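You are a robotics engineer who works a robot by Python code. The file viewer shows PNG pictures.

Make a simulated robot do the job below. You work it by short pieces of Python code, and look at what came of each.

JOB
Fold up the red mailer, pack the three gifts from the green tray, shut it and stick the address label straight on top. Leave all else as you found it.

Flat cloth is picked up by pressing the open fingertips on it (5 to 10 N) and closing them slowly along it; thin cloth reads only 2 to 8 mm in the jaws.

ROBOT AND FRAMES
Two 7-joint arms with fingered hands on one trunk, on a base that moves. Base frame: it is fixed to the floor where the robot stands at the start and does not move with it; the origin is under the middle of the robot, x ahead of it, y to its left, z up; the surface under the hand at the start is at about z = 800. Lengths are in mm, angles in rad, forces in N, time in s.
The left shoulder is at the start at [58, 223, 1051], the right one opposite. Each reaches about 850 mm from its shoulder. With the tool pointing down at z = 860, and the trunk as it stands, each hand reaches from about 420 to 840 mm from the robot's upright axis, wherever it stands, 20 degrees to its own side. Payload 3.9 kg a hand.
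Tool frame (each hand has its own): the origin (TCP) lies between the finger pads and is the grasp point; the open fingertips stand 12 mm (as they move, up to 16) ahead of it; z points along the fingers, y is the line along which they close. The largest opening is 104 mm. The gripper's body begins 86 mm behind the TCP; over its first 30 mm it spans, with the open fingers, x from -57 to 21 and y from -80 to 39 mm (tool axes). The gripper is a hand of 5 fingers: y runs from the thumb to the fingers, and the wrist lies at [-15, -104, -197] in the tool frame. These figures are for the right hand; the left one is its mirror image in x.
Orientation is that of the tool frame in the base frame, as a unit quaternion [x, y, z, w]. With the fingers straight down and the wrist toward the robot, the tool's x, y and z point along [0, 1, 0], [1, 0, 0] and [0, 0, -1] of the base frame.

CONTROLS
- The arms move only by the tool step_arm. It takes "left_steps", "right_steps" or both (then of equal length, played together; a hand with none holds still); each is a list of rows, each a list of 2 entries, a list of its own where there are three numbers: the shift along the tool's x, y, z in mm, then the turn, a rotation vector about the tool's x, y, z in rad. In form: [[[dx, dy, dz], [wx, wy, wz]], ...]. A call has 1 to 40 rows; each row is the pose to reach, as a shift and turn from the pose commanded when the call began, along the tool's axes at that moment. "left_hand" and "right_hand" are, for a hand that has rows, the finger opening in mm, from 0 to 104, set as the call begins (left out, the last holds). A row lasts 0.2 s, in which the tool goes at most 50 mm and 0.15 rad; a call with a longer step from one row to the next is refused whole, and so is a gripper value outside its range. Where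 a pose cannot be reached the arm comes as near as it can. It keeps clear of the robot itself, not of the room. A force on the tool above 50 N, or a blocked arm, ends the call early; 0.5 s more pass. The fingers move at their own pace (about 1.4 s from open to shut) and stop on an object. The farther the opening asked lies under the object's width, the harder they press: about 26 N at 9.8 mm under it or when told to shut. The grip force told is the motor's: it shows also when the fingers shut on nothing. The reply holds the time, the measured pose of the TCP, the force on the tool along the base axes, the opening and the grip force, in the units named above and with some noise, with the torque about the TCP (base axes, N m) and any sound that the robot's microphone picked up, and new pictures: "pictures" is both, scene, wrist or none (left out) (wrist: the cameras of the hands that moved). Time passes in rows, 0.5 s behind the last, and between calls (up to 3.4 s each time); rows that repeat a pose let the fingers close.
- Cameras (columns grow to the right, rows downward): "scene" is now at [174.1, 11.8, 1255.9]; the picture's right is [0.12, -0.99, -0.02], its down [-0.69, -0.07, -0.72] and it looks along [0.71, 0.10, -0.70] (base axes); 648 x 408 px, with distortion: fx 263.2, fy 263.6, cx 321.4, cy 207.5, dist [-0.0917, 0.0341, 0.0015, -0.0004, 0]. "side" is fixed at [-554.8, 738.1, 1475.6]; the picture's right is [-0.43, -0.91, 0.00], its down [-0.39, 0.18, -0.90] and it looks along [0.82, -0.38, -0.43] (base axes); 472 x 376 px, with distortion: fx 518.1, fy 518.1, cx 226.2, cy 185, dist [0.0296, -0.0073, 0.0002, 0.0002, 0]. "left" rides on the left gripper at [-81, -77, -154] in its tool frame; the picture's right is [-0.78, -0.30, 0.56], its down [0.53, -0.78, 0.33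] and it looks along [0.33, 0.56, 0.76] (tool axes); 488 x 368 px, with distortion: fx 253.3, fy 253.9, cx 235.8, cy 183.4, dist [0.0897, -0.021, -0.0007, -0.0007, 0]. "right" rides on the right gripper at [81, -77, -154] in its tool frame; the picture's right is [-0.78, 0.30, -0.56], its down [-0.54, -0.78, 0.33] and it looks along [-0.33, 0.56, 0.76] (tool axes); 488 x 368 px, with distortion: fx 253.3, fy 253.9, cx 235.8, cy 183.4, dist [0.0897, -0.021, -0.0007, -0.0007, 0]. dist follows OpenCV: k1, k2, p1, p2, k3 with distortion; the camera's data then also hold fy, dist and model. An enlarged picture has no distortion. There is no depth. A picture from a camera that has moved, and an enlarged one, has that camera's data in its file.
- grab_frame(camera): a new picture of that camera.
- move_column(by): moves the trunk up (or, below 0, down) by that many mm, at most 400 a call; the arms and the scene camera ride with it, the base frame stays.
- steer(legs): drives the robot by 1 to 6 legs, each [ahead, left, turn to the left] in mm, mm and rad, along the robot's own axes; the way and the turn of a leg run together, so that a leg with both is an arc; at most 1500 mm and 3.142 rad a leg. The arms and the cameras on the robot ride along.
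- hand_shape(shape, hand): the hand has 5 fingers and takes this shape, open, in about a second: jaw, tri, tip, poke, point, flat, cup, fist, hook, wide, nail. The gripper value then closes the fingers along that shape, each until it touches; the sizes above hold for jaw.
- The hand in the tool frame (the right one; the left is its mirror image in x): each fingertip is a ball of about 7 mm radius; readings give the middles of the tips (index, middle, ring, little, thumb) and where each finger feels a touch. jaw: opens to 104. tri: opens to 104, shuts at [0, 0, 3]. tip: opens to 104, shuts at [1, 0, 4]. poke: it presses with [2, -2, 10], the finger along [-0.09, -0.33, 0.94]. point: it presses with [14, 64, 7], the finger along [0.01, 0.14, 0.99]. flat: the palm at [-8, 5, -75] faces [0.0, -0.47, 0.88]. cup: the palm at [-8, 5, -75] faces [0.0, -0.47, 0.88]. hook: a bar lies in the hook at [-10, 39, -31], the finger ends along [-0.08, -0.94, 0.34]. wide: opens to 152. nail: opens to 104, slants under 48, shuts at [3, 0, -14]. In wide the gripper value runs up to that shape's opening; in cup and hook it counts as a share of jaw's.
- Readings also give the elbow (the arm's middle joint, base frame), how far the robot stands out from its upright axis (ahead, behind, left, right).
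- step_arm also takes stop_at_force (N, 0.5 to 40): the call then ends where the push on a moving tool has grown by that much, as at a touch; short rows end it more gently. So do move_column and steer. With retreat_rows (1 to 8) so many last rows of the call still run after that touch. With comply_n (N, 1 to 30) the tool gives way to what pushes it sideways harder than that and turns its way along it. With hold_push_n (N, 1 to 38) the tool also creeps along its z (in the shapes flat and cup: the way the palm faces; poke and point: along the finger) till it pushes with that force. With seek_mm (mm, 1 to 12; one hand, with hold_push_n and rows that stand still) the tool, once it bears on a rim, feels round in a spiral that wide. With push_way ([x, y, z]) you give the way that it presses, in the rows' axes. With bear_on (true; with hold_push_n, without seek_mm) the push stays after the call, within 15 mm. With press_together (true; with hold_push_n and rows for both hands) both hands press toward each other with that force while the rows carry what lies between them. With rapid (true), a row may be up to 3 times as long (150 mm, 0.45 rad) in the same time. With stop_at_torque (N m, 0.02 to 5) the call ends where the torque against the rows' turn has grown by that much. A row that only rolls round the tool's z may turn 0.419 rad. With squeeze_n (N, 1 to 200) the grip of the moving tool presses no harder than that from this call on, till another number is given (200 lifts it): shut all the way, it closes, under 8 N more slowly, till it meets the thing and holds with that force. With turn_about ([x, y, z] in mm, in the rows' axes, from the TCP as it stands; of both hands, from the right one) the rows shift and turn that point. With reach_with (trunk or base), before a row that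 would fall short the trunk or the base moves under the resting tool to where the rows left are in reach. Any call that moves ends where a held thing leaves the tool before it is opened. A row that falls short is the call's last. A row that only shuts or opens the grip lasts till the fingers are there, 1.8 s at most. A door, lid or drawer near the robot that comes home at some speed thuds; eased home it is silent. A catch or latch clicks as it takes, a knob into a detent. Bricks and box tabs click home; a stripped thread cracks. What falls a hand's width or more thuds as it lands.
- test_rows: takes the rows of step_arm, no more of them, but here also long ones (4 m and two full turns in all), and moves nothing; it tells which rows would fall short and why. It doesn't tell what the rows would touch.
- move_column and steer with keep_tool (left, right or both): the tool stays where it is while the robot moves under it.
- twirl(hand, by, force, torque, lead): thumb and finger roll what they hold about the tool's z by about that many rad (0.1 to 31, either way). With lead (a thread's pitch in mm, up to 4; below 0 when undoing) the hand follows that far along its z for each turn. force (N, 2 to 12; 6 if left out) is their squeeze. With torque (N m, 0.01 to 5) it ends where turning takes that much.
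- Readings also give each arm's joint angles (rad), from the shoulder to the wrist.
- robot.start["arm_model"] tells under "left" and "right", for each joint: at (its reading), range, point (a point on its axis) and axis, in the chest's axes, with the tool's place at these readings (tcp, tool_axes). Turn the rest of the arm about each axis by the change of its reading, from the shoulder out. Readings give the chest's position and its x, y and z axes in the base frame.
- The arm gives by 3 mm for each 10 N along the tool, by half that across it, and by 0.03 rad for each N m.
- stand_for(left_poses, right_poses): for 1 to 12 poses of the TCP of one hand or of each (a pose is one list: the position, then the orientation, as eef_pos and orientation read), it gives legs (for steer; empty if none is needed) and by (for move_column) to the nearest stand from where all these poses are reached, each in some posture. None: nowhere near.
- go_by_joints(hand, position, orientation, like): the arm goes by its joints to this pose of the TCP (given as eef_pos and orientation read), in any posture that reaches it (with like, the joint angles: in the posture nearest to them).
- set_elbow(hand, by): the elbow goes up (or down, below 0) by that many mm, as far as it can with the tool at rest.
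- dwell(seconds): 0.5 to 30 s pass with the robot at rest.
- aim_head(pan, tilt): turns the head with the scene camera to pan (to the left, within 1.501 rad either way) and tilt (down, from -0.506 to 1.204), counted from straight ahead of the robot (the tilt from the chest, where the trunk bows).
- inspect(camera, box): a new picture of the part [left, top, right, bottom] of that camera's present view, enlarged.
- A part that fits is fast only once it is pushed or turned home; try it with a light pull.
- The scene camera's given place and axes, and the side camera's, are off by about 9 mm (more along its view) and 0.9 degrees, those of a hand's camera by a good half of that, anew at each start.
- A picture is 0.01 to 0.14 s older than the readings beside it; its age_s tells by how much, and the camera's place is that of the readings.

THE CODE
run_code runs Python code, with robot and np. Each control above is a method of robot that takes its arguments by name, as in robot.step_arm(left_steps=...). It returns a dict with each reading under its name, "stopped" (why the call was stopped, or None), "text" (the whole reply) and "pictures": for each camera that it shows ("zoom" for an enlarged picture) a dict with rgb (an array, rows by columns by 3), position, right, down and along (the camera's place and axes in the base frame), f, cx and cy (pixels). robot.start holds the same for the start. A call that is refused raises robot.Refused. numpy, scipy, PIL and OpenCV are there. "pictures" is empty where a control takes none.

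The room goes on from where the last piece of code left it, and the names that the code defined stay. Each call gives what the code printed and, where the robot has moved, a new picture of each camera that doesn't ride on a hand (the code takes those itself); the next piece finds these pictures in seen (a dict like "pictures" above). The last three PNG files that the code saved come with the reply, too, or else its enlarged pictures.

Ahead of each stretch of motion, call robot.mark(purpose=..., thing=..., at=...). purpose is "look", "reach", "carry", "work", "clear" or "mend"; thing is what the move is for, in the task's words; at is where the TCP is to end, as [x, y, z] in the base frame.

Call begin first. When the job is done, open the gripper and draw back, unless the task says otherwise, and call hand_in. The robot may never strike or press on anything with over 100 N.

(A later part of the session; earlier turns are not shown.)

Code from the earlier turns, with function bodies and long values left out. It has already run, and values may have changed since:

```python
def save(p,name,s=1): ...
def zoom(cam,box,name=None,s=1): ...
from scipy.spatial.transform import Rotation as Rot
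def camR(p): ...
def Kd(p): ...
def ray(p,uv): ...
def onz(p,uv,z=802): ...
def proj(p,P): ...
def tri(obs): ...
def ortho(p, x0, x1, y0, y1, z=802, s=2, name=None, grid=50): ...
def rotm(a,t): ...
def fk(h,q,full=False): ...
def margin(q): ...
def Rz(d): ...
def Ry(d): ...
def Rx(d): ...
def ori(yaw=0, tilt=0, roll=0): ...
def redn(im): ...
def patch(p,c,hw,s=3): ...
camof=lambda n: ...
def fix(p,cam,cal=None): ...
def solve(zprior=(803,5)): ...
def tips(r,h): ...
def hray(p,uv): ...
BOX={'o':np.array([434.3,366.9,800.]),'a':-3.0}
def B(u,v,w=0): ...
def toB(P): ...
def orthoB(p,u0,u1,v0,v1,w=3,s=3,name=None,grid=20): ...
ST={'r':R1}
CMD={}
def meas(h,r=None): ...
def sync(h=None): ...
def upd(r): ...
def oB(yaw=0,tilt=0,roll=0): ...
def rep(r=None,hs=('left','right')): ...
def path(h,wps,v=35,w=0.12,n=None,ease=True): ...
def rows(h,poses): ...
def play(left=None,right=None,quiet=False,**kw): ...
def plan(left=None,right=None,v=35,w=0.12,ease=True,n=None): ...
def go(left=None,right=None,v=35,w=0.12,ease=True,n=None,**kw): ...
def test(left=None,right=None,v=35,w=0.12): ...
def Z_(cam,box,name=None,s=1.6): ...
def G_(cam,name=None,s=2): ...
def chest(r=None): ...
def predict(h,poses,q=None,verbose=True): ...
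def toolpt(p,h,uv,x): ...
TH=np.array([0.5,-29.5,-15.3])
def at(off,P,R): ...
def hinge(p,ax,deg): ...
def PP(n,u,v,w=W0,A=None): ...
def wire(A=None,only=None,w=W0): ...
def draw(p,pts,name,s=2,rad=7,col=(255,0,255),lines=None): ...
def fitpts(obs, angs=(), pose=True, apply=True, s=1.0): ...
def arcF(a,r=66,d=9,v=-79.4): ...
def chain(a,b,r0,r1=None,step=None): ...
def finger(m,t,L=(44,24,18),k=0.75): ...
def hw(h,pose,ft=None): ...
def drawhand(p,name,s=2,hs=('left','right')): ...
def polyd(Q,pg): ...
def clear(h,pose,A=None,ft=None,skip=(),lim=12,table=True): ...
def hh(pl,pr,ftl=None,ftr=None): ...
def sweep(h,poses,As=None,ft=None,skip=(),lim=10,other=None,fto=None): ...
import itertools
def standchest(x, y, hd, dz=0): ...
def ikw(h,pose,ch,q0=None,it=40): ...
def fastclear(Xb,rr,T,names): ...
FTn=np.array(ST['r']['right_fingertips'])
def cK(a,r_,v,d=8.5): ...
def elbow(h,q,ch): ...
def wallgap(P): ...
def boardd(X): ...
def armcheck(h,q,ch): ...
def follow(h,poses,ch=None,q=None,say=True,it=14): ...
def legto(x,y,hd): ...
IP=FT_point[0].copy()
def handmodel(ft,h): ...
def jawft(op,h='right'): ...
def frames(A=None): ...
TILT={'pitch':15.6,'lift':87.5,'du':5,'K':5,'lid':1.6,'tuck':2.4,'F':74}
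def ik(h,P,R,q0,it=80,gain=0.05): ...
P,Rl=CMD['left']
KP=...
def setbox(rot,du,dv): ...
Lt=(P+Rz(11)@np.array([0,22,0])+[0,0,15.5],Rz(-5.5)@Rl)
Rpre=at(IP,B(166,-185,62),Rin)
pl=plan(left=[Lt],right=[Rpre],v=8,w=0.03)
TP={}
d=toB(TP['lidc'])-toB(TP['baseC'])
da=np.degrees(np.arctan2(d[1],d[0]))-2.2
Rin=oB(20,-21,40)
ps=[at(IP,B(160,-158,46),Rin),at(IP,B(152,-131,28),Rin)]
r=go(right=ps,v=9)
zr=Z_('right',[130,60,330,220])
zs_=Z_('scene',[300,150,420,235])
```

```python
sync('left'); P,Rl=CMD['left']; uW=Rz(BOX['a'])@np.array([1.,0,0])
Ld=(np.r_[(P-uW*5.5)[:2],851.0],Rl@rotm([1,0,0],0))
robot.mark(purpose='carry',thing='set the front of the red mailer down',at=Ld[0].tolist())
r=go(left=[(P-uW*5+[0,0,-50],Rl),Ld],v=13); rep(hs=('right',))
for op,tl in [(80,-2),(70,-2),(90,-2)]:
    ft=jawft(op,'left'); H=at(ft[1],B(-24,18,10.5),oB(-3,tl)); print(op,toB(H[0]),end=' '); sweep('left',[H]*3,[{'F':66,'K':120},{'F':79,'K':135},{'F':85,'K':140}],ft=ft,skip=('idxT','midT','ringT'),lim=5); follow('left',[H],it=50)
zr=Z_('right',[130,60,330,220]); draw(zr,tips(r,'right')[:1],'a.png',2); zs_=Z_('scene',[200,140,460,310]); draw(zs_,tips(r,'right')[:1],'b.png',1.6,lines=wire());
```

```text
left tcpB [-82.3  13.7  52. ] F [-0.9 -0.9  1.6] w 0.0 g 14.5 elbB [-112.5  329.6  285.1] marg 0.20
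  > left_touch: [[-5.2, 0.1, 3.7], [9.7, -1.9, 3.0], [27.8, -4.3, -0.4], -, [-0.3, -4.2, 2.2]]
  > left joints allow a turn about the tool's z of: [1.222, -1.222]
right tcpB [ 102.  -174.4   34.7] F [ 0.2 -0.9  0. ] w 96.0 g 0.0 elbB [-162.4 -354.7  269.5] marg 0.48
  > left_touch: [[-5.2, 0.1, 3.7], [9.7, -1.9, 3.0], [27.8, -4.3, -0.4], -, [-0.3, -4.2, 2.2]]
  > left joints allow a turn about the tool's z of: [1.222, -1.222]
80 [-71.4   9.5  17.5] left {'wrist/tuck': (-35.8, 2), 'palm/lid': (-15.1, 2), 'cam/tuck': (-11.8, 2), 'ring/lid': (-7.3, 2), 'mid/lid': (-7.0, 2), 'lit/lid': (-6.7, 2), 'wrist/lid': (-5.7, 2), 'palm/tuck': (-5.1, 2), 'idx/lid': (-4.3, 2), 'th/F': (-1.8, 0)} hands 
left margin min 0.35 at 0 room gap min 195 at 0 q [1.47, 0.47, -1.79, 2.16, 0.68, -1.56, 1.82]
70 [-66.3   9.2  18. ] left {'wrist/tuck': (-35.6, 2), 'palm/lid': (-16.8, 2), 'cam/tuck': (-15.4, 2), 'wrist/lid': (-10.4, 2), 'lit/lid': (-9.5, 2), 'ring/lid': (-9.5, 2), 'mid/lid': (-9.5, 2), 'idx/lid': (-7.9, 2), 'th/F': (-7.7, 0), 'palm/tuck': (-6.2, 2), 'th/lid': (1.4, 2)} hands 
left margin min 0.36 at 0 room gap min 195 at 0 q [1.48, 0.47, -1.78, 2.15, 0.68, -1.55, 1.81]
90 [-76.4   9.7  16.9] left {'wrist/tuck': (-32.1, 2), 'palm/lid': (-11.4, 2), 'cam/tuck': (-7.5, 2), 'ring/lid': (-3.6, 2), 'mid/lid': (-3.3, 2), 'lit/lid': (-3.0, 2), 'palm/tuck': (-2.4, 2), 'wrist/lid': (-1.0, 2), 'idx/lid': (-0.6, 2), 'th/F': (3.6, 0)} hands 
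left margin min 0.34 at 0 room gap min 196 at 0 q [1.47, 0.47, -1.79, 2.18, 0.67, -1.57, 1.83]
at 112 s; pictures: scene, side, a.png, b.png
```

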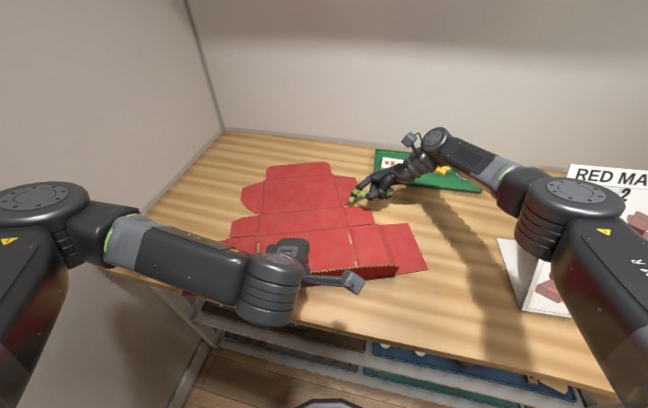

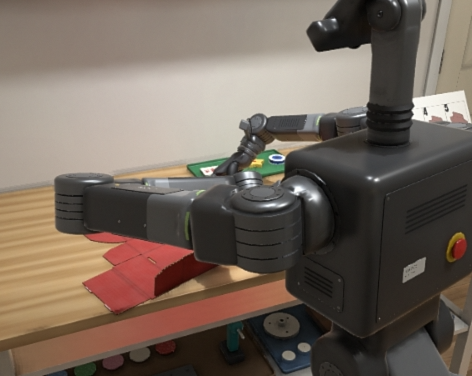

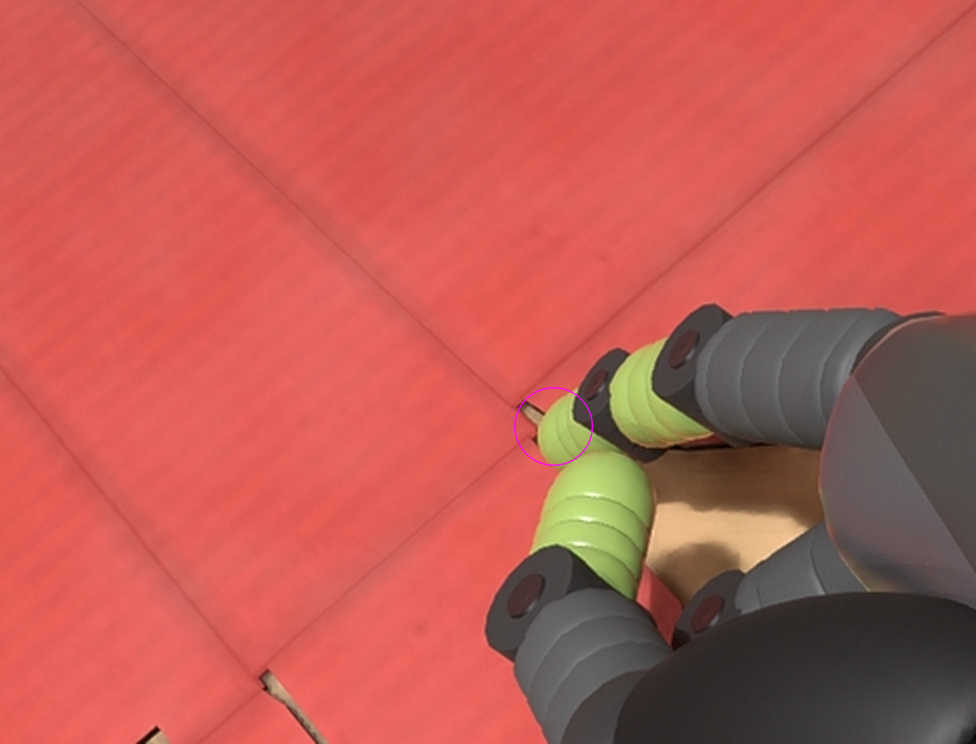

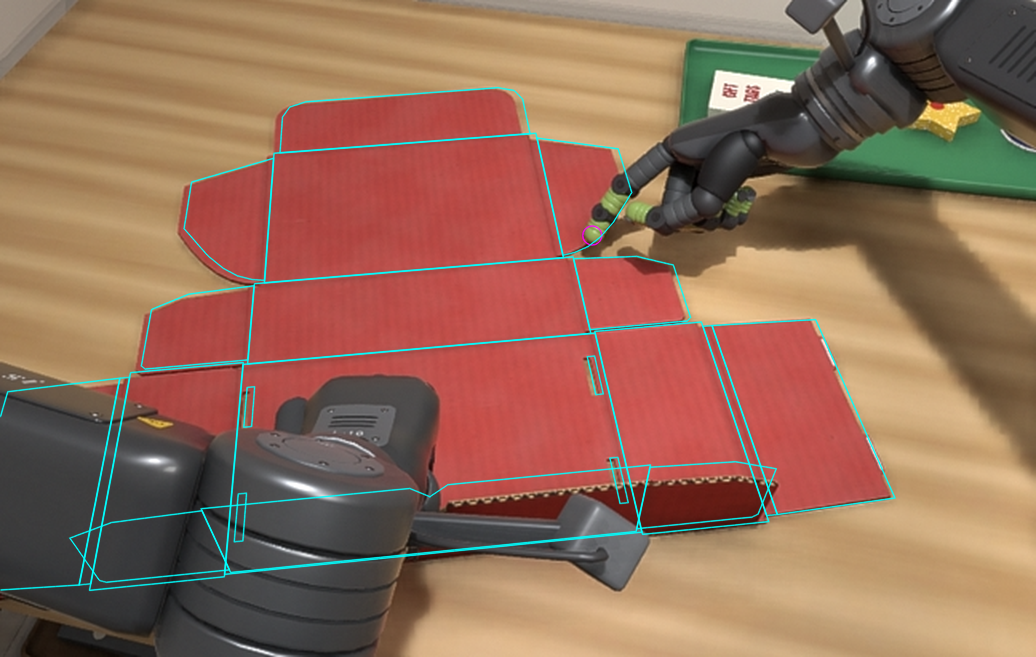

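```python
fitpts([(zs_,(184,186),'dL',(272,176)),(zs_,(614,149),'dR',(272,-176)),(zs_,(815,320),'iR',(71,-276)),(zs_,(891,497),'iR',(-71,-276)),(zs_,(530,134),'lid',(301,-110.7)),(zs_,(146,310),'eKL',(134.5,190)),(zs_,(592,376),'base',(40.5,-114.5))],s=1.6)
ch=chest(); sh=toB(ch[0]+ch[1]@np.array([38,-223,0]))
def dp(ft,off,grid,steps,names,Lmax=590,wrot=4,extra=None,start=None):
    Am,nm=handmodel(ft,'right'); As=Am[np.linalg.norm(Am[:,:3]-off,axis=1)>12]
    RS=np.array([ori(*g) for g in grid]); QS=Rot.from_matrix(RS).as_quat(); Dq=2*np.arccos(np.clip(np.abs(QS@QS.T),0,1)); C=[];CL=[]
    for A,c in steps:
        T=frames(A); cs=[];cl=[]
        for Rm in RS:
            Xb=(As[:,:3]-off)@Rm.T+c; L=np.linalg.norm(Xb[0]-sh)
            if L>Lmax+30: cs.append(50);cl.append((None,round(L)));continue
            d=fastclear(Xb,As[:,3],T,names).min(); cs.append(max(0,3-d)**1.5*0.1+max(0,L-Lmax)*0.05); cl.append((round(float(d),1),round(L)))
        C.append(cs);CL.append(cl)
    C=np.array(C); acc=C[0].copy(); bk=[]
    for i in range(1,len(C)):
        M=acc[:,None]+wrot*Dq**2; bk.append(M.argmin(0)); acc=M.min(0)+C[i]
    j=acc.argmin(); seq=[j]
    for b in bk[::-1]: j=b[j]; seq.append(j)
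    return [(grid[j],CL[i][j]) for i,j in enumerate(seq[::-1])]
NB=['K','lid','tuck','dR','eKR','F','eFR']
st=[({'K':a},toB(cK(a,rr_,vv,9.5))) for a,rr_,vv in [(14,108,-135),(25,105,-132),(38,102,-130),(50,100,-130),(62,98,-130),(72,98,-130)]]
out=dp(FTn,TH,list(itertools.product(range(30,121,15),range(0,61,10),range(-45,31,15))),st,NB)
for s_,o in zip(st,out):
    print(s_[0],s_[1],o,end=' '); follow('right',[at(TH,B(*s_[1]),oB(*o[0]))],it=60)
```

```text
box [433.6 336.  800. ] 16.52 {} res [1.8 0.6 2.2 0.8 0.7 2.  0.2]
{'K': 14} [ 183.6 -135.    18.7] ((60, 50, -30), (0.3, 593)) right margin min 0.45 at 0 room gap min 64 at 0 q [0.95, 0.31, -0.81, 0.82, 2.41, -0.82, -2.24]
{'K': 25} [ 175.7 -132.    37.6] ((60, 50, -30), (0.2, 578)) right margin min 0.48 at 0 room gap min 57 at 0 q [0.94, 0.36, -0.83, 0.95, 2.38, -0.76, -2.16]
{'K': 38} [ 162.7 -130.    57.1] ((60, 60, -30), (1.2, 581)) right margin min 0.43 at 0 room gap min 60 at 0 q [0.89, 0.33, -0.68, 0.93, 2.43, -0.94, -2.25]
{'K': 50} [ 148.1 -130.    72.3] ((75, 50, -45), (0.4, 571)) right margin min 0.43 at 0 room gap min 48 at 0 q [0.99, 0.43, -0.87, 1.01, 2.43, -1.0, -2.38]
{'K': 62} [ 130.9 -130.    83.9] ((75, 60, -45), (2.1, 581)) right margin min 0.43 at 0 room gap min 52 at 0 q [0.94, 0.38, -0.73, 0.93, 2.43, -1.22, -2.43]
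{'K': 72} [ 115.8 -130.    92.1] ((75, 60, -45), (1.5, 564)) right margin min 0.43 at 0 room gap min 47 at 0 q [0.9, 0.43, -0.73, 1.06, 2.43, -1.17, -2.38]
at 112 s; pictures: none, as the robot has not moved
```

```python
st=[({'K':a},toB(cK(a,rr_,vv,9.5))) for a,rr_,vv in [(14,104,-134),(30,100,-130),(45,96,-127),(60,92,-125),(75,90,-124),(90,88,-123),(105,86,-122),(120,84,-121),(135,82,-120)]]
gridT=list(itertools.product(range(30,121,15),range(20,81,10),range(-120,1,15)))
out=dp(FTn,TH,gridT,st,NB); q=None
for s_,o in zip(st,out):
    print(s_[0],s_[1],o,end=' '); q=follow('right',[at(TH,B(*s_[1]),oB(*o[0]))],q=q,it=60)
for s_,o in zip(st,out):
    Rm=ori(*o[0]); print(s_[0],'y',Rm[:,1].round(2).tolist(),'z',Rm[:,2].round(2).tolist(),end=' '); sweep('right',[at(TH,B(*s_[1]),oB(*o[0]))],[s_[0]],ft=FTn,skip=('thT',),lim=6)
```

```text
{'K': 14} [ 179.7 -134.    17.7] ((60, 50, -30), (-0.6, 590)) right margin min 0.46 at 0 room gap min 62 at 0 q [0.94, 0.32, -0.81, 0.85, 2.4, -0.81, -2.23]
{'K': 30} [ 167.9 -130.    43.6] ((60, 50, -30), (-0.3, 568)) right margin min 0.48 at 0 room gap min 53 at 0 q [0.92, 0.4, -0.84, 1.03, 2.38, -0.72, -2.12]
{'K': 45} [ 151.1 -127.    63. ] ((75, 50, -45), (0.6, 577)) right margin min 0.50 at 0 room gap min 53 at 0 q [0.96, 0.39, -0.81, 0.96, 2.37, -1.03, -2.38]
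{'K': 60} [ 130.7 -125.    76.7] ((90, 50, -60), (3.0, 590)) right margin min 0.41 at 0 room gap min 71 at 0 q [0.94, 0.26, -0.49, 0.85, 2.07, -1.45, -2.6]
{'K': 75} [ 109.  -124.    86.3] ((90, 50, -60), (2.9, 567)) right margin min 0.49 at 0 room gap min 62 at 0 q [0.86, 0.31, -0.48, 1.04, 2.08, -1.4, -2.51]
{'K': 90} [  86.  -123.    89.8] ((105, 40, -75), (4.0, 553)) right margin min 0.32 at 0 room gap min 94 at 0 q [0.74, 0.14, -0.1, 1.13, 1.72, -1.69, -2.68]
{'K': 105} [  63.4 -122.    87.3] ((120, 20, -75), (0.3, 513)) right margin min 0.38 at 0 room gap min 99 at 0 q [0.62, 0.15, -0.09, 1.37, 1.62, -1.62, -2.59]
{'K': 120} [  42.7 -121.    79.3] ((105, 50, -15), (2.8, 586)) right margin min 0.30 at 0 room gap min 70 at 0 q [0.96, 0.27, -0.53, 0.89, 2.1, -1.71, -1.77]
{'K': 135} [  25.2 -120.    66.5] ((105, 40, -15), (2.9, 551)) right margin min 0.43 at 0 room gap min 58 at 0 q [0.89, 0.35, -0.58, 1.14, 1.99, -1.58, -1.67]
{'K': 14} y [-0.01, 0.75, 0.66] z [0.66, 0.5, -0.56] right {'cam/iR': (-0.5, 0), 'th/eKR': (0.5, 0), 'th/dR': (0.9, 0), 'cam/sR': (1.9, 0), 'th/table': (2.4, 0), 'cam/table': (2.5, 0), 'cam/oR': (5.6, 0)} hands 
{'K': 30} y [-0.01, 0.75, 0.66] z [0.66, 0.5, -0.56] right {'th/dR': (-0.3, 0), 'th/eKR': (2.5, 0)} hands 
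{'K': 45} y [-0.36, 0.76, 0.54] z [0.64, 0.62, -0.45] right {'th/dR': (0.6, 0)} hands 
{'K': 60} y [-0.66, 0.64, 0.38] z [0.56, 0.77, -0.32] right {'th/dR': (1.7, 0)} hands 
{'K': 75} y [-0.66, 0.64, 0.38] z [0.56, 0.77, -0.32] right {'th/dR': (1.7, 0)} hands 
{'K': 90} y [-0.8, 0.58, 0.17] z [0.55, 0.81, -0.2] right {'th/dR': (2.3, 0)} hands 
{'K': 105} y [-0.76, 0.65, 0.09] z [0.62, 0.75, -0.24] right {'lit/dR': (0.3, 0), 'ring/dR': (0.5, 0), 'th/dR': (1.8, 0), 'ring/lid': (2.8, 0), 'litT/dR': (4.6, 0), 'lit/lid': (4.7, 0)} hands 
{'K': 120} y [-0.36, 0.57, 0.74] z [-0.04, 0.78, -0.62] right {'th/dR': (1.1, 0), 'th/eKR': (2.8, 0), 'idxT/lid': (4.1, 0), 'idx/lid': (4.2, 0)} hands 
{'K': 135} y [-0.36, 0.7, 0.62] z [0.03, 0.67, -0.74] right {'th/dR': (1.2, 0), 'th/eKR': (2.9, 0), 'th/K': (5.4, 0)} hands
at 112 s; pictures: none, as the robot has not moved
```

```python
q90=np.array([0.74,0.14,-0.1,1.13,1.72,-1.69,-2.68])
Am,nm=handmodel(FTn,'right'); As=Am[np.linalg.norm(Am[:,:3]-TH,axis=1)>12]
gridT=list(itertools.product(range(75,151,10),range(-30,61,10),range(-140,-40,10)))
RS=[ori(*g) for g in gridT]
for a in (105,120,138):
    T=frames({'K':a,'F':70}); n_=np.array([-np.sin(np.radians(a)),0,np.cos(np.radians(a))]); res=[]
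    for rr_,vv in [(86,-123),(70,-125),(95,-133)]:
        c=toB(cK(a,rr_,vv,9.5))
        for g,Rm in zip(gridT,RS):
            if Rm[:,1]@n_<0.3: continue
            Xb=(As[:,:3]-TH)@Rm.T+c
            if np.linalg.norm(Xb[0]-sh)>600 or Xb[0,2]<60: continue
            d=fastclear(Xb,As[:,3],T,NB).min()
            if d>-3: res.append((round(float(d),1),rr_,vv,g))
    res.sort(reverse=True); print(a,len(res)); k=0
    for x in res[:120]:
        q,m=ikw('right',at(TH,cK(a,x[1],x[2],9.5),oB(*x[3])),ch,q90,40)
        if m>0.08:
            print('  ',x,'%.2f'%m,q.round(2).tolist(),ori(*x[3])[:,1].round(2).tolist(),ori(*x[3])[:,2].round(2).tolist()); k+=1
            if k>5: break
```

```text
105 94
   (4.4, 95, -133, (145, 0, -80)) 0.27 [0.66, 0.17, -0.08, 1.31, 1.67, -1.72, -2.74] [-0.82, 0.57, 0.0] [0.56, 0.81, -0.17]
   (4.4, 86, -123, (145, 0, -80)) 0.24 [0.66, 0.14, -0.07, 1.29, 1.63, -1.71, -2.76] [-0.82, 0.57, 0.0] [0.56, 0.81, -0.17]
   (4.2, 95, -133, (135, 10, -80)) 0.28 [0.66, 0.17, -0.07, 1.31, 1.68, -1.72, -2.72] [-0.82, 0.58, 0.03] [0.56, 0.81, -0.17]
   (4.2, 86, -123, (135, 10, -80)) 0.26 [0.66, 0.14, -0.07, 1.28, 1.65, -1.72, -2.74] [-0.82, 0.58, 0.03] [0.56, 0.81, -0.17]
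   (3.9, 95, -133, (145, 10, -80)) 0.16 [0.8, 0.27, -0.29, 1.11, 1.89, -1.77, -2.84] [-0.9, 0.42, 0.03] [0.41, 0.89, -0.17]
   (3.9, 86, -123, (145, 10, -80)) 0.14 [0.79, 0.24, -0.29, 1.09, 1.86, -1.77, -2.86] [-0.9, 0.42, 0.03] [0.41, 0.89, -0.17]
120 0
138 0
at 112 s; pictures: none, as the robot has not moved
```

```python
PATH1=[(13,101,-128,(72,28,0)),(25,100,-128,(70,38,-12)),(38,98,-128,(70,46,-27)),(50,96,-127,(77,48,-42)),(62,94,-126,(88,47,-55)),(75,92,-125,(96,44,-64)),(88,90,-124,(108,35,-72)),(100,88,-124,(125,18,-76))]
q=None
for a,rr_,vv,g in PATH1:
    p=at(TH,cK(a,rr_,vv,9.5),oB(*g)); print(a,end=' '); q=follow('right',[p],q=q,it=60); sweep('right',[p],[{'K':a,'F':70,'dR':12}],ft=FTn,skip=('thT',),lim=10,other=at(jawft(84,'left')[1],B(-22,12,10.5),oB(-3,-2)),fto=jawft(84,'left'))
TILT.update(pitch=16.3,lift=92,du=5,K=5)
sweep('right',[at(TH,B(178,-128,13),oB(72,28,0)),at(TH,B(176,-165,16),oB(72,28,0)),at(TH,B(176,-185,45),oB(72,28,0))],[TILT]*3,ft=FTn)
```

```text
13 right margin min -1.00 at 0 room gap min 151 at 0 q [1.33, 0.04, -1.25, 0.11, 2.43, -1.2, -1.72]
right {'th/dR': (1.9, 0), 'ring/dR': (3.7, 0), 'idxT/lid': (4.6, 0), 'mid/dR': (6.6, 0), 'mid/lid': (6.8, 0), 'lit/dR': (7.4, 0), 'th/table': (7.9, 0), 'idx/lid': (8.4, 0), 'ring/lid': (9.5, 0)} hands (201, 'palm', 'cam', 0)
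25 right margin min -1.00 at 0 room gap min 313 at 0 q [1.63, -0.4, -1.29, 0.03, 2.32, -2.01, -2.88]
right {'th/dR': (4.1, 0), 'ring/dR': (4.7, 0), 'mid/dR': (8.2, 0), 'lit/dR': (8.3, 0), 'mid/lid': (9.4, 0), 'idxT/lid': (9.7, 0)} hands (194, 'idx', 'palm', 0)
38 right margin min -1.00 at 0 room gap min 328 at 0 q [1.79, -0.4, -1.3, 0.03, 2.33, -2.01, -3.0]
right {'th/dR': (4.6, 0), 'ring/dR': (6.7, 0), 'th/eKR': (8.7, 0)} hands (170, 'palm', 'palm', 0)
50 right margin min -1.00 at 0 room gap min 321 at 0 q [1.72, -0.4, -1.33, 0.03, 2.32, -2.01, -3.0]
right {'th/dR': (4.9, 0), 'ring/dR': (9.0, 0)} hands (139, 'palm', 'idx', 0)
62 right margin min -1.00 at 0 room gap min 315 at 0 q [1.66, -0.4, -1.38, 0.03, 2.25, -2.01, -3.0]
right {'th/dR': (5.5, 0)} hands (113, 'palm', 'idx', 0)
75 right margin min -1.00 at 0 room gap min 311 at 0 q [1.61, -0.4, -1.46, 0.03, 2.16, -2.01, -3.0]
right {'th/dR': (5.7, 0), 'ring/dR': (8.2, 0)} hands (94, 'palm', 'idx', 0)
88 right margin min -1.00 at 0 room gap min 302 at 0 q [1.5, -0.4, -1.57, 0.03, 2.02, -2.01, -3.0]
right {'ring/dR': (5.8, 0), 'th/dR': (5.9, 0), 'lit/dR': (7.7, 0), 'litT/dR': (8.1, 0), 'palm/dR': (8.4, 0), 'ringT/dR': (9.4, 0)} hands (81, 'palm', 'idx', 0)
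100 right margin min -1.00 at 0 room gap min 284 at 0 q [1.2, -0.4, -1.8, 0.03, 1.77, -2.01, -3.0]
right {'palm/dR': (1.4, 0), 'ring/dR': (2.2, 0), 'lit/dR': (2.7, 0), 'litT/dR': (2.7, 0), 'ringT/dR': (5.2, 0), 'th/dR': (5.9, 0), 'ring/lid': (8.4, 0), 'midT/dR': (9.7, 0), 'mid/dR': (9.9, 0)} hands (70, 'palm', 'idx', 0)
right {'th/dR': (2.3, 0), 'idxT/lid': (2.8, 0), 'mid/lid': (5.2, 0), 'mid/dR': (5.2, 0), 'thT/table': (5.2, 0), 'idxT/dR': (5.4, 1), 'th/table': (5.7, 0), 'idx/lid': (7.0, 0), 'thT/dR': (8.9, 0), 'th/eKR': (9.5, 0), 'idx/dR': (9.6, 1), 'ring/dR': (9.8, 0)} hands
at 112 s; pictures: none, as the robot has not moved
```

```python
qn=np.array(ST['r']['right_joint angles']); qs=np.array([1.2,0.35,-1.1,0.85,2.1,-0.9,-1.5])
for st_ in [(-20.8,206,0.29),(-8,205,0.29),(-5,215,0.33)]:
    ch=standchest(*st_); o=[]; q=qs
    for a,rr_,vv,g in PATH1:
        q2,m=ikw('right',at(TH,cK(a,rr_,vv,9.5),oB(*g)),ch,q,50)
        if m>=0:q=q2
        o.append('%d: j4 %.2f m%.2f g%.0f'%(a,q2[3],m,armcheck('right',q2,ch)))
    for n,p in [('pinch',meas('left')),('up',(meas('left')[0]+[0,0,92],meas('left')[1]))]:
        q,m=ikw('left',p,ch,it=50); o.append('%s %.2f'%(n,m))
    print(st_,' | '.join(o))
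```

```text
(-20.8, 206, 0.29) 13: j4 0.60 m0.57 g80 | 25: j4 0.93 m0.61 g45 | 38: j4 1.10 m0.55 g37 | 50: j4 1.14 m0.55 g36 | 62: j4 1.13 m0.53 g36 | 75: j4 1.19 m0.44 g39 | 88: j4 1.28 m0.40 g54 | 100: j4 1.40 m0.38 g71 | pinch 0.28 | up 0.23
(-8, 205, 0.29) 13: j4 0.74 m0.67 g58 | 25: j4 1.02 m0.62 g31 | 38: j4 1.18 m0.57 g26 | 50: j4 1.22 m0.56 g26 | 62: j4 1.20 m0.55 g26 | 75: j4 1.26 m0.44 g27 | 88: j4 1.35 m0.41 g41 | 100: j4 1.46 m0.40 g57 | pinch 0.23 | up 0.19
(-5, 215, 0.33) 13: j4 0.87 m0.67 g44 | 25: j4 1.10 m0.60 g24 | 38: j4 1.25 m0.55 g22 | 50: j4 1.29 m0.54 g22 | 62: j4 1.27 m0.53 g22 | 75: j4 1.33 m0.45 g24 | 88: j4 1.41 m0.42 g37 | 100: j4 1.52 m0.41 g54 | pinch 0.26 | up 0.22
at 112 s; pictures: none, as the robot has not moved
```

```python
sync()
Rh=at(TH,B(168,-205,68),oB(55,18,0))
pl=plan(right=[(CMD['right'][0]+[0,-8,25],CMD['right'][1]),Rh],v=25); sweep('right',pl['right']); follow('right',pl['right'])
robot.mark(purpose='mend',thing='lid of the red mailer, after it slipped off the finger',at=Rh[0].tolist())
r=play(**pl)
upd(robot.hand_shape(shape='nail',hand='right'))
r=upd(robot.steer(legs=[[0,0,0.098]],keep_tool='both')); sync(); rep(); print(r['robot x, y, heading'],armcheck('right',np.array(r['right_joint angles']),chest()))
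P,Rl=CMD['left']; UP=(P+uW*5+[0,0,92],Rl)
Rh2=at(TH,B(170,-205,62),oB(68,26,0))
pl=plan(left=[UP],right=[Rh2],v=14); follow('right',pl['right']); sweep('right',[Rh2],[TILT],ft=FTn)
robot.mark(purpose='carry',thing='tilt the red mailer up by its front wall',at=UP[0].tolist())
r=play(**pl,right_hand=44)
zs_=Z_('scene',[300,150,450,250]); draw(zs_,tips(r,'right')[4:],'a.png',1.6,lines=wire(TILT)); zr=Z_('right',[60,90,320,340]); draw(zr,tips(r,'right')[4:],'b.png',2,lines=wire(TILT));
```

```text
right {} hands 
right margin min 0.48 at 0 room gap min 54 at 6 q [1.42, 0.49, -1.47, 0.9, 2.22, -0.77, -1.05]
right tcpB [ 187.5 -179.5   64.6] F [0.6 0.2 0.4] w 96.0 g 0.0 elbB [-187.  -389.6  262. ] marg 0.68
  > left_touch: [[-5.8, -0.8, 3.7], [10.4, -3.3, 2.6], [27.1, -5.9, 1.2], -, [0.5, -4.3, 2.1]]
  > right joints allow a turn about the tool's z of: [0.349, -0.349]
left tcpB [-80.8  11.9  50.4] F [-0.2  0.1  3. ] w 1.0 g 14.1 elbB [-129.6  332.9  287.3] marg 0.27
right tcpB [ 186.9 -180.7   64.1] F [-0.4 -0.4 -0.1] w 92.6 g 0.0 elbB [-179.6 -414.1  261.4] marg 0.69
  > left_touch: [[-2.3, -1.8, 3.2], [8.1, -2.0, 2.9], [27.0, -5.3, 1.8], -, [1.0, -5.2, 1.7]]
[-18.2, 208.9, 0.283] 44.602846006163446
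right margin min 0.49 at 7 room gap min 41 at 5 q [1.3, 0.58, -1.26, 0.81, 2.37, -1.0, -1.4]
right {} hands 
left tcpB [-75.7  13.4 141.4] F [-0.1  0.  -0.2] w 1.0 g 14.0 elbB [-129.   342.3  341.2] marg 0.24
right tcpB [ 182.5 -173.3   61.3] F [ 0.  -0.2 -0.3] w 44.1 g 0.1 elbB [-170.7 -386.9  237.9] marg 0.51
  > left_touch: [[-1.7, -1.4, 3.0], [9.3, -1.8, 2.9], [27.4, -5.3, 0.5], -, [2.4, -4.8, 2.0]]
  > left joints allow a turn about the tool's z of: [4.363, -1.396]
  > right joints allow a turn about the tool's z of: [0.698, -0.349]
at 119 s; pictures: scene, side, a.png, b.png
```

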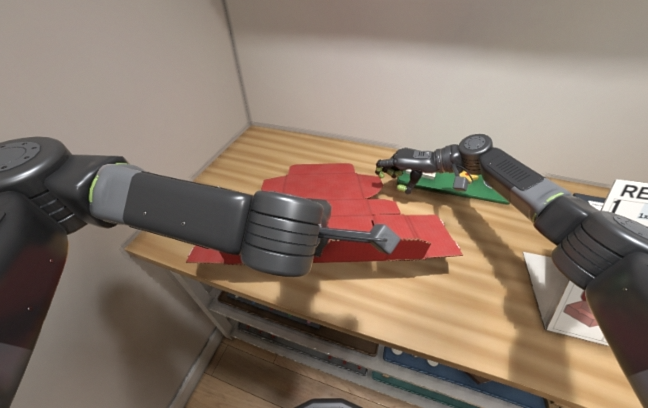

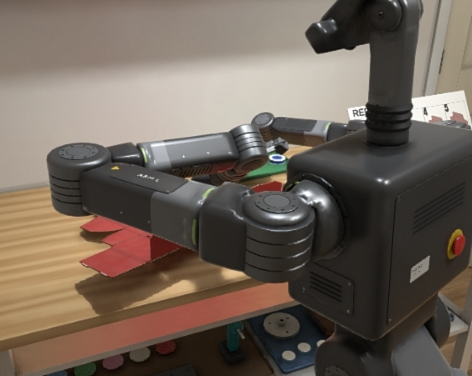

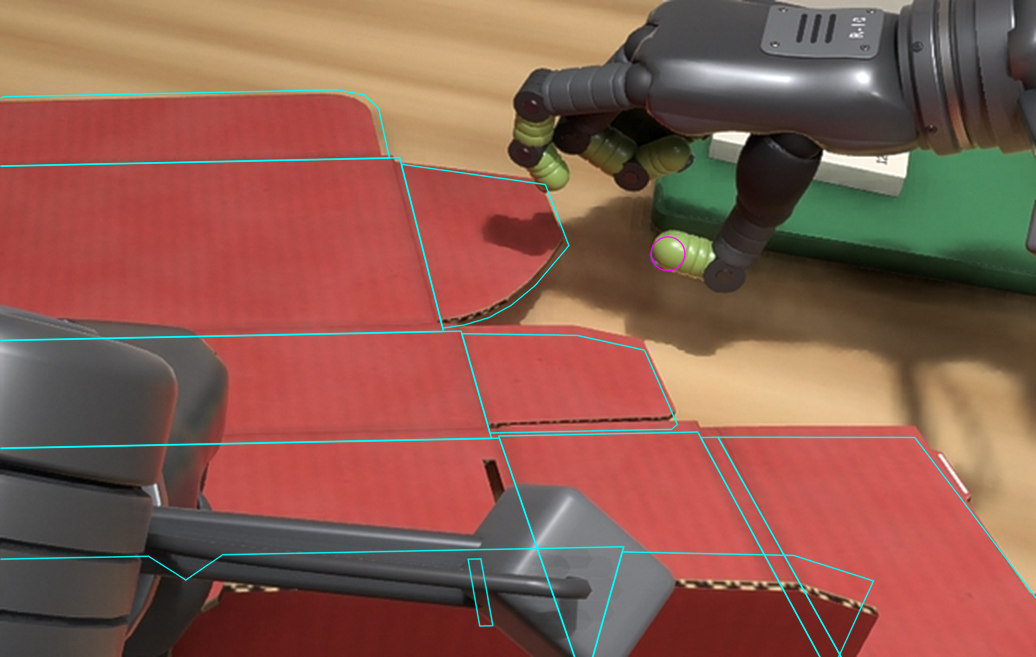

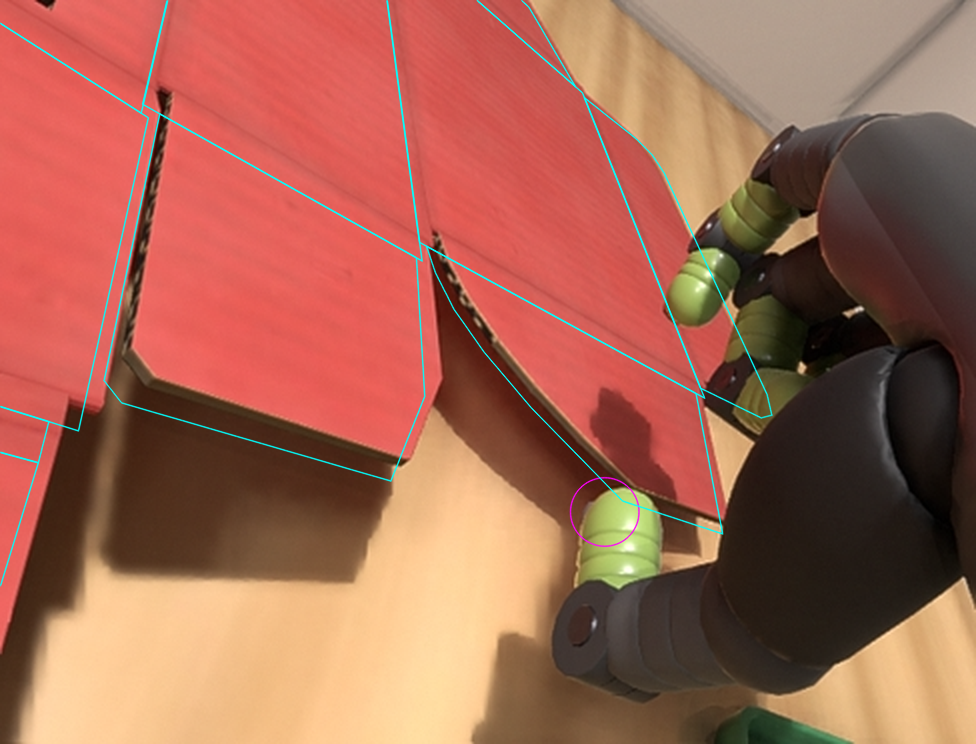

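```python
sync()
Rin=oB(72,29,0)
ps=[at(TH,B(167,-182,26),Rin),at(TH,B(170,-155,18),Rin),at(TH,B(177,-126,17),Rin)]
pl=plan(right=ps,v=13); TILT['lift']=95; sweep('right',pl['right'],[TILT]*len(pl['right']),lim=6); follow('right',pl['right'])
robot.mark(purpose='reach',thing='under the lid of the red mailer',at=ps[-1][0].tolist())
r=play(**pl); print(toB(tips(r,'right')[[0,4]]))
zr=Z_('right',[150,120,330,320]); draw(zr,tips(r,'right')[4:],'a.png',2); zs_=Z_('scene',[320,150,440,235]); draw(zs_,tips(r,'right')[4:],'b.png',1.6);
```

```text
right {'th/dR': (2.6, 9), 'idxT/lid': (3.4, 7), 'idxT/dR': (4.5, 5)} hands 
right margin min 0.46 at 4 room gap min 43 at 0 q [1.24, 0.36, -1.22, 0.6, 2.39, -1.01, -1.55]
right tcpB [187.7 -95.7  16.2] F [-0.7 -0.1  0.4] w 44.2 g 0.1 elbB [-149.9 -319.5  208.2] marg 0.47
  > left_touch: [[-6.6, 0.1, 3.9], [10.3, -2.5, 2.2], [27.2, -4.0, 1.1], -, [-0.1, -3.2, 3.2]]
  > right joints allow a turn about the tool's z of: [0.873, -0.175]
[[ 193.   -77.5   42.3]
 [ 175.8 -126.7   14.3]]
at 123 s; pictures: scene, side, a.png, b.png
```

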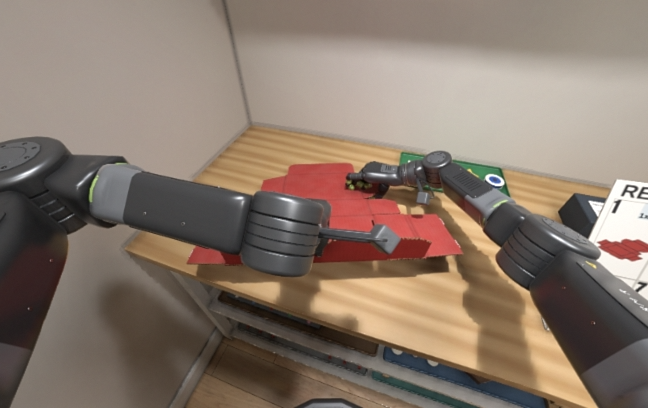

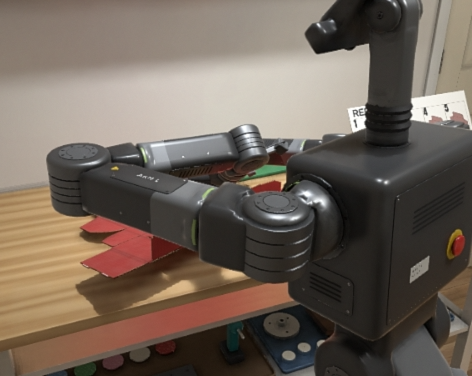

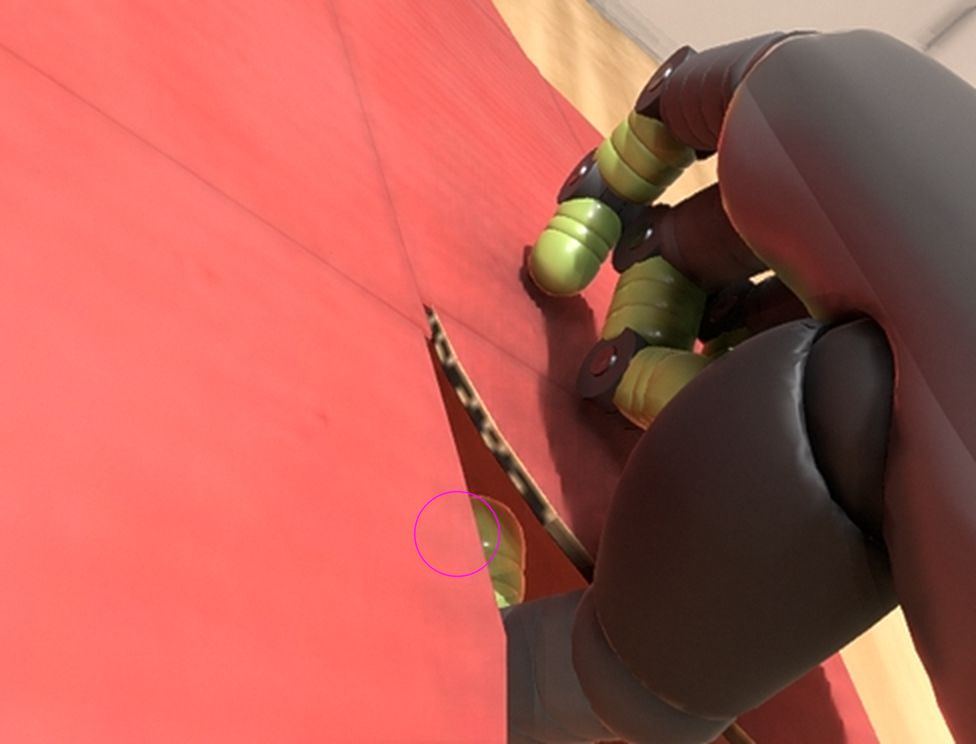

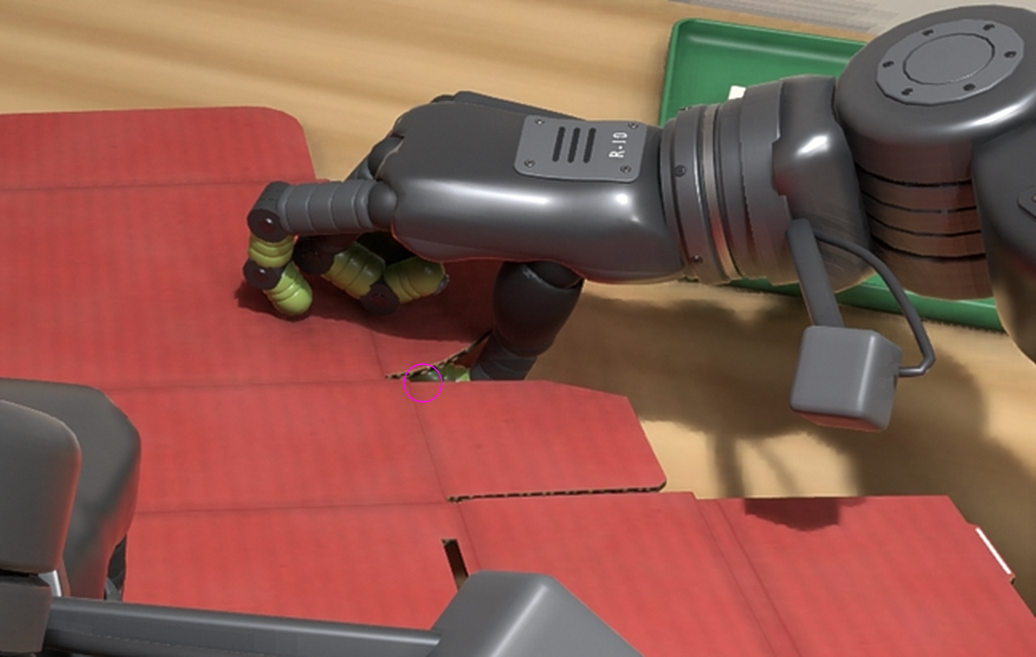

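```python
sync('left'); P,Rl=CMD['left']; vW=Rz(BOX['a'])@np.array([0,1.,0])
Ld=(np.r_[(P-uW*7-vW*2)[:2],852.0],Rl)
robot.mark(purpose='carry',thing='set the front of the red mailer down',at=Ld[0].tolist())
r=go(left=[(P-uW*6-vW*2+[0,0,-45],Rl),Ld],v=13); rep(hs=('right',))
zr=Z_('right',[150,120,330,320]); draw(zr,tips(r,'right')[4:],'a.png',2); zs_=Z_('scene',[210,140,470,310]); draw(zs_,tips(r,'right')[4:],'b.png',1.6,lines=wire());
```

```text
left tcpB [-80.9   8.2  54.4] F [0.2 0.7 2. ] w 1.4 g 13.8 elbB [-129.   328.2  287.4] marg 0.27
  > left_touch: [[-6.5, 0.1, 4.1], [10.1, -1.5, 2.5], [26.9, -5.6, 0.9], -, [-0.5, -4.0, 1.9]]
  > right_touch: [-, -, -, -, [2.3, -26.8, -21.0]]
  > left joints allow a turn about the tool's z of: [1.222, -1.222]
right tcpB [188.1 -94.8  16. ] F [ 1.3 -0.5 -1.8] w 44.0 g 0.0 elbB [-147.7 -321.1  207.6] marg 0.47
  > left_touch: [[-6.5, 0.1, 4.1], [10.1, -1.5, 2.5], [26.9, -5.6, 0.9], -, [-0.5, -4.0, 1.9]]
  > right_touch: [-, -, -, -, [2.3, -26.8, -21.0]]
  > left joints allow a turn about the tool's z of: [1.222, -1.222]
at 125 s; pictures: scene, side, a.png, b.png
```

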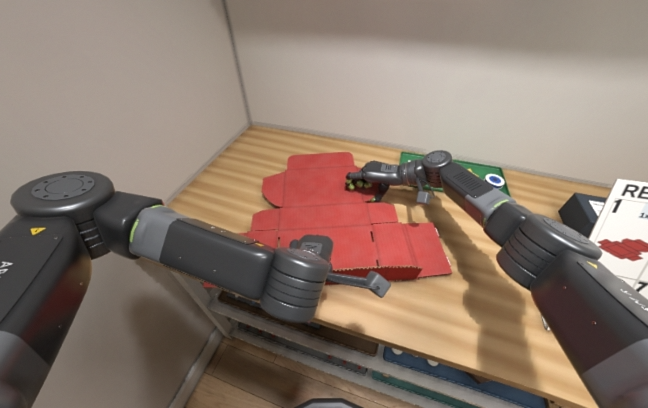

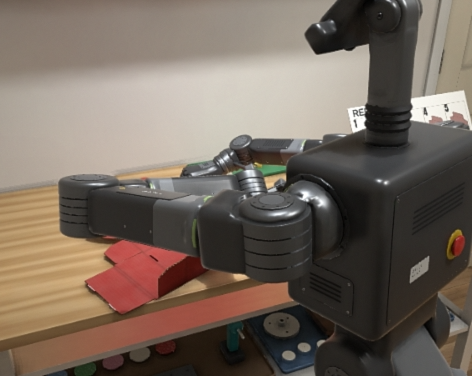

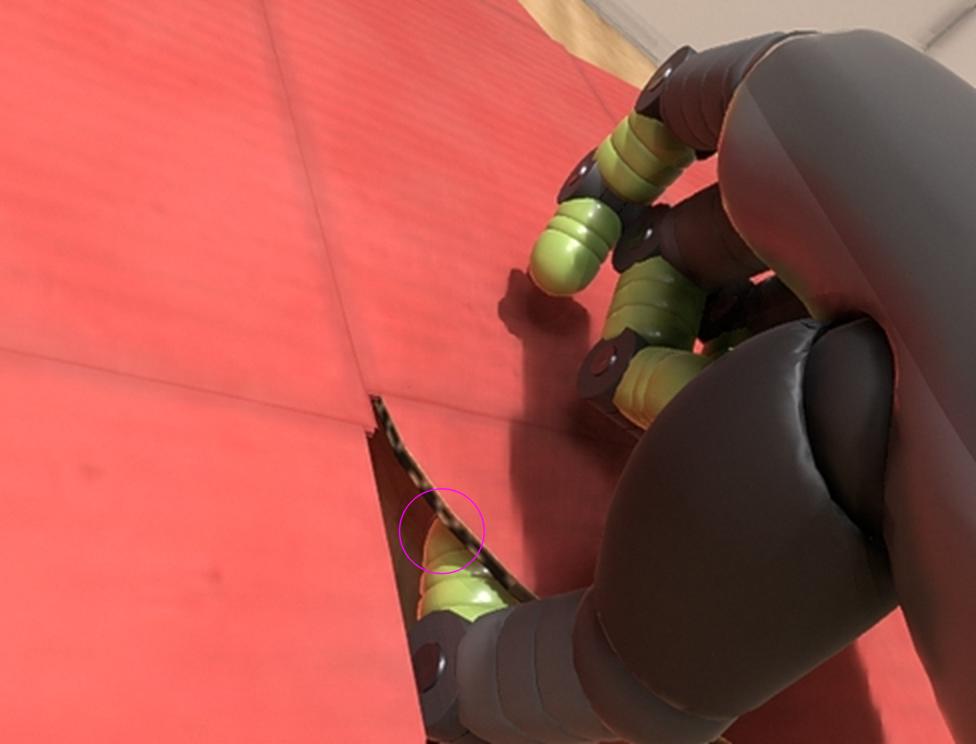

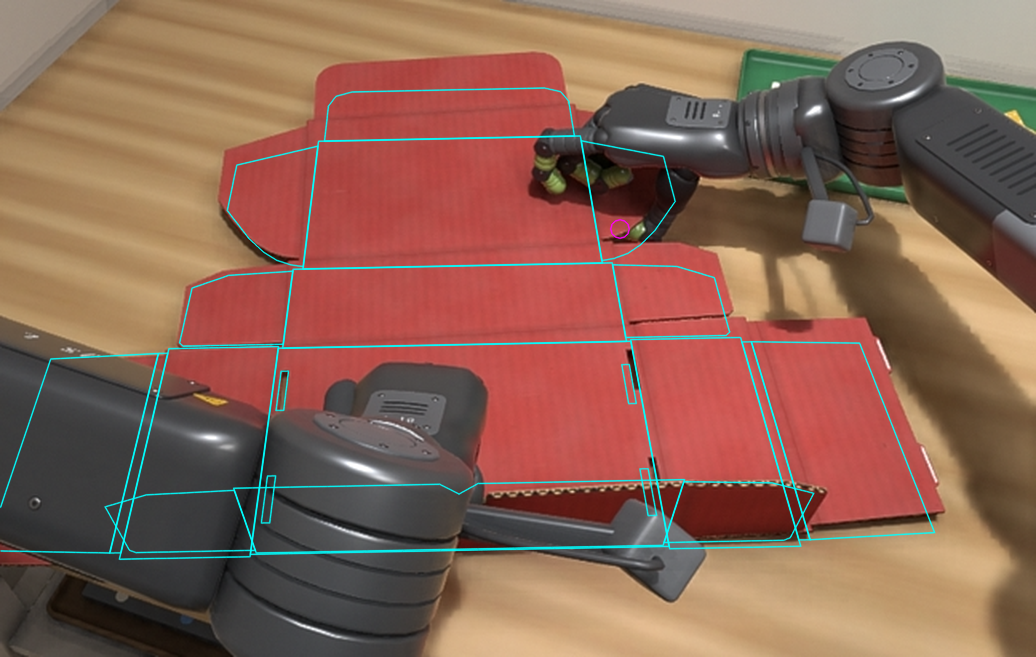

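```python
sync('left'); ft=jawft(86,'left'); H=at(ft[1],B(-21,8,18),oB(-2,-3))
robot.mark(purpose='work',thing='hold the base of the red mailer',at=H[0].tolist())
P,Rl=CMD['left']
r=play(left=[(P+(H[0]-P)*s_,Rot.from_rotvec(Rot.from_matrix(H[1]@Rl.T).as_rotvec()*s_).as_matrix()@Rl) for s_ in (0,0.05,0.15,0.35,0.6,0.85,1)],left_hand=86,squeeze_n=200); print(toB(tips(r,'left')))
sync('left')
r=play(left=[CMD['left']]*7,hold_push_n=22,push_way=(CMD['left'][1].T@[0,0,-1]).tolist(),bear_on=True); print(toB(tips(r,'left'))); rep(hs=('right',))
zr=Z_('right',[150,120,330,320]); draw(zr,tips(r,'right')[4:],'a.png',2); zs_=Z_('scene',[210,140,470,310]); draw(zs_,tips(r,'right')[4:],'b.png',1.6,lines=wire({'K':12}));
```

```text
left tcpB [-72.3   1.2  24.5] F [0.3 0.5 0.3] w 86.4 g 0.1 elbB [-125.4  318.7  269.1] marg 0.43
  > right_touch: [-, -, -, -, [1.9, -25.5, -21.0]]
  > left joints allow a turn about the tool's z of: [1.222, -1.396]
[[ -23.9   -6.2   18.3]
 [ -22.6   10.3   17.8]
 [ -21.6   25.3   21.3]
 [ -24.    41.8   35.1]
 [-123.4    3.7   23.8]]
left tcpB [-69.2  -0.3  14.7] F [-2.7  1.7 24.1] w 85.0 g 0.1 elbB [-127.2  314.6  263.2] marg 0.43
  > left_touch: [-, [8.9, 49.4, 10.9], -, -, -]
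  > right_touch: [-, -, -, -, [3.1, -27.4, -19.3]]
  > left joints allow a turn about the tool's z of: [1.222, -1.396]
[[ -19.5   -8.5    9.3]
 [ -20.9    9.2   11.2]
 [ -18.6   24.1   13.7]
 [ -21.8   40.7   27.3]
 [-120.3    2.    11.7]]
right tcpB [187.2 -94.9  16.5] F [ 1.8 -1.4 -3.3] w 43.9 g 0.0 elbB [-148.4 -317.7  206.9] marg 0.47
  > left_touch: [-, [8.9, 49.4, 10.9], -, -, -]
  > right_touch: [-, -, -, -, [3.1, -27.4, -19.3]]
  > left joints allow a turn about the tool's z of: [1.222, -1.396]
at 130 s; pictures: scene, side, a.png, b.png
```

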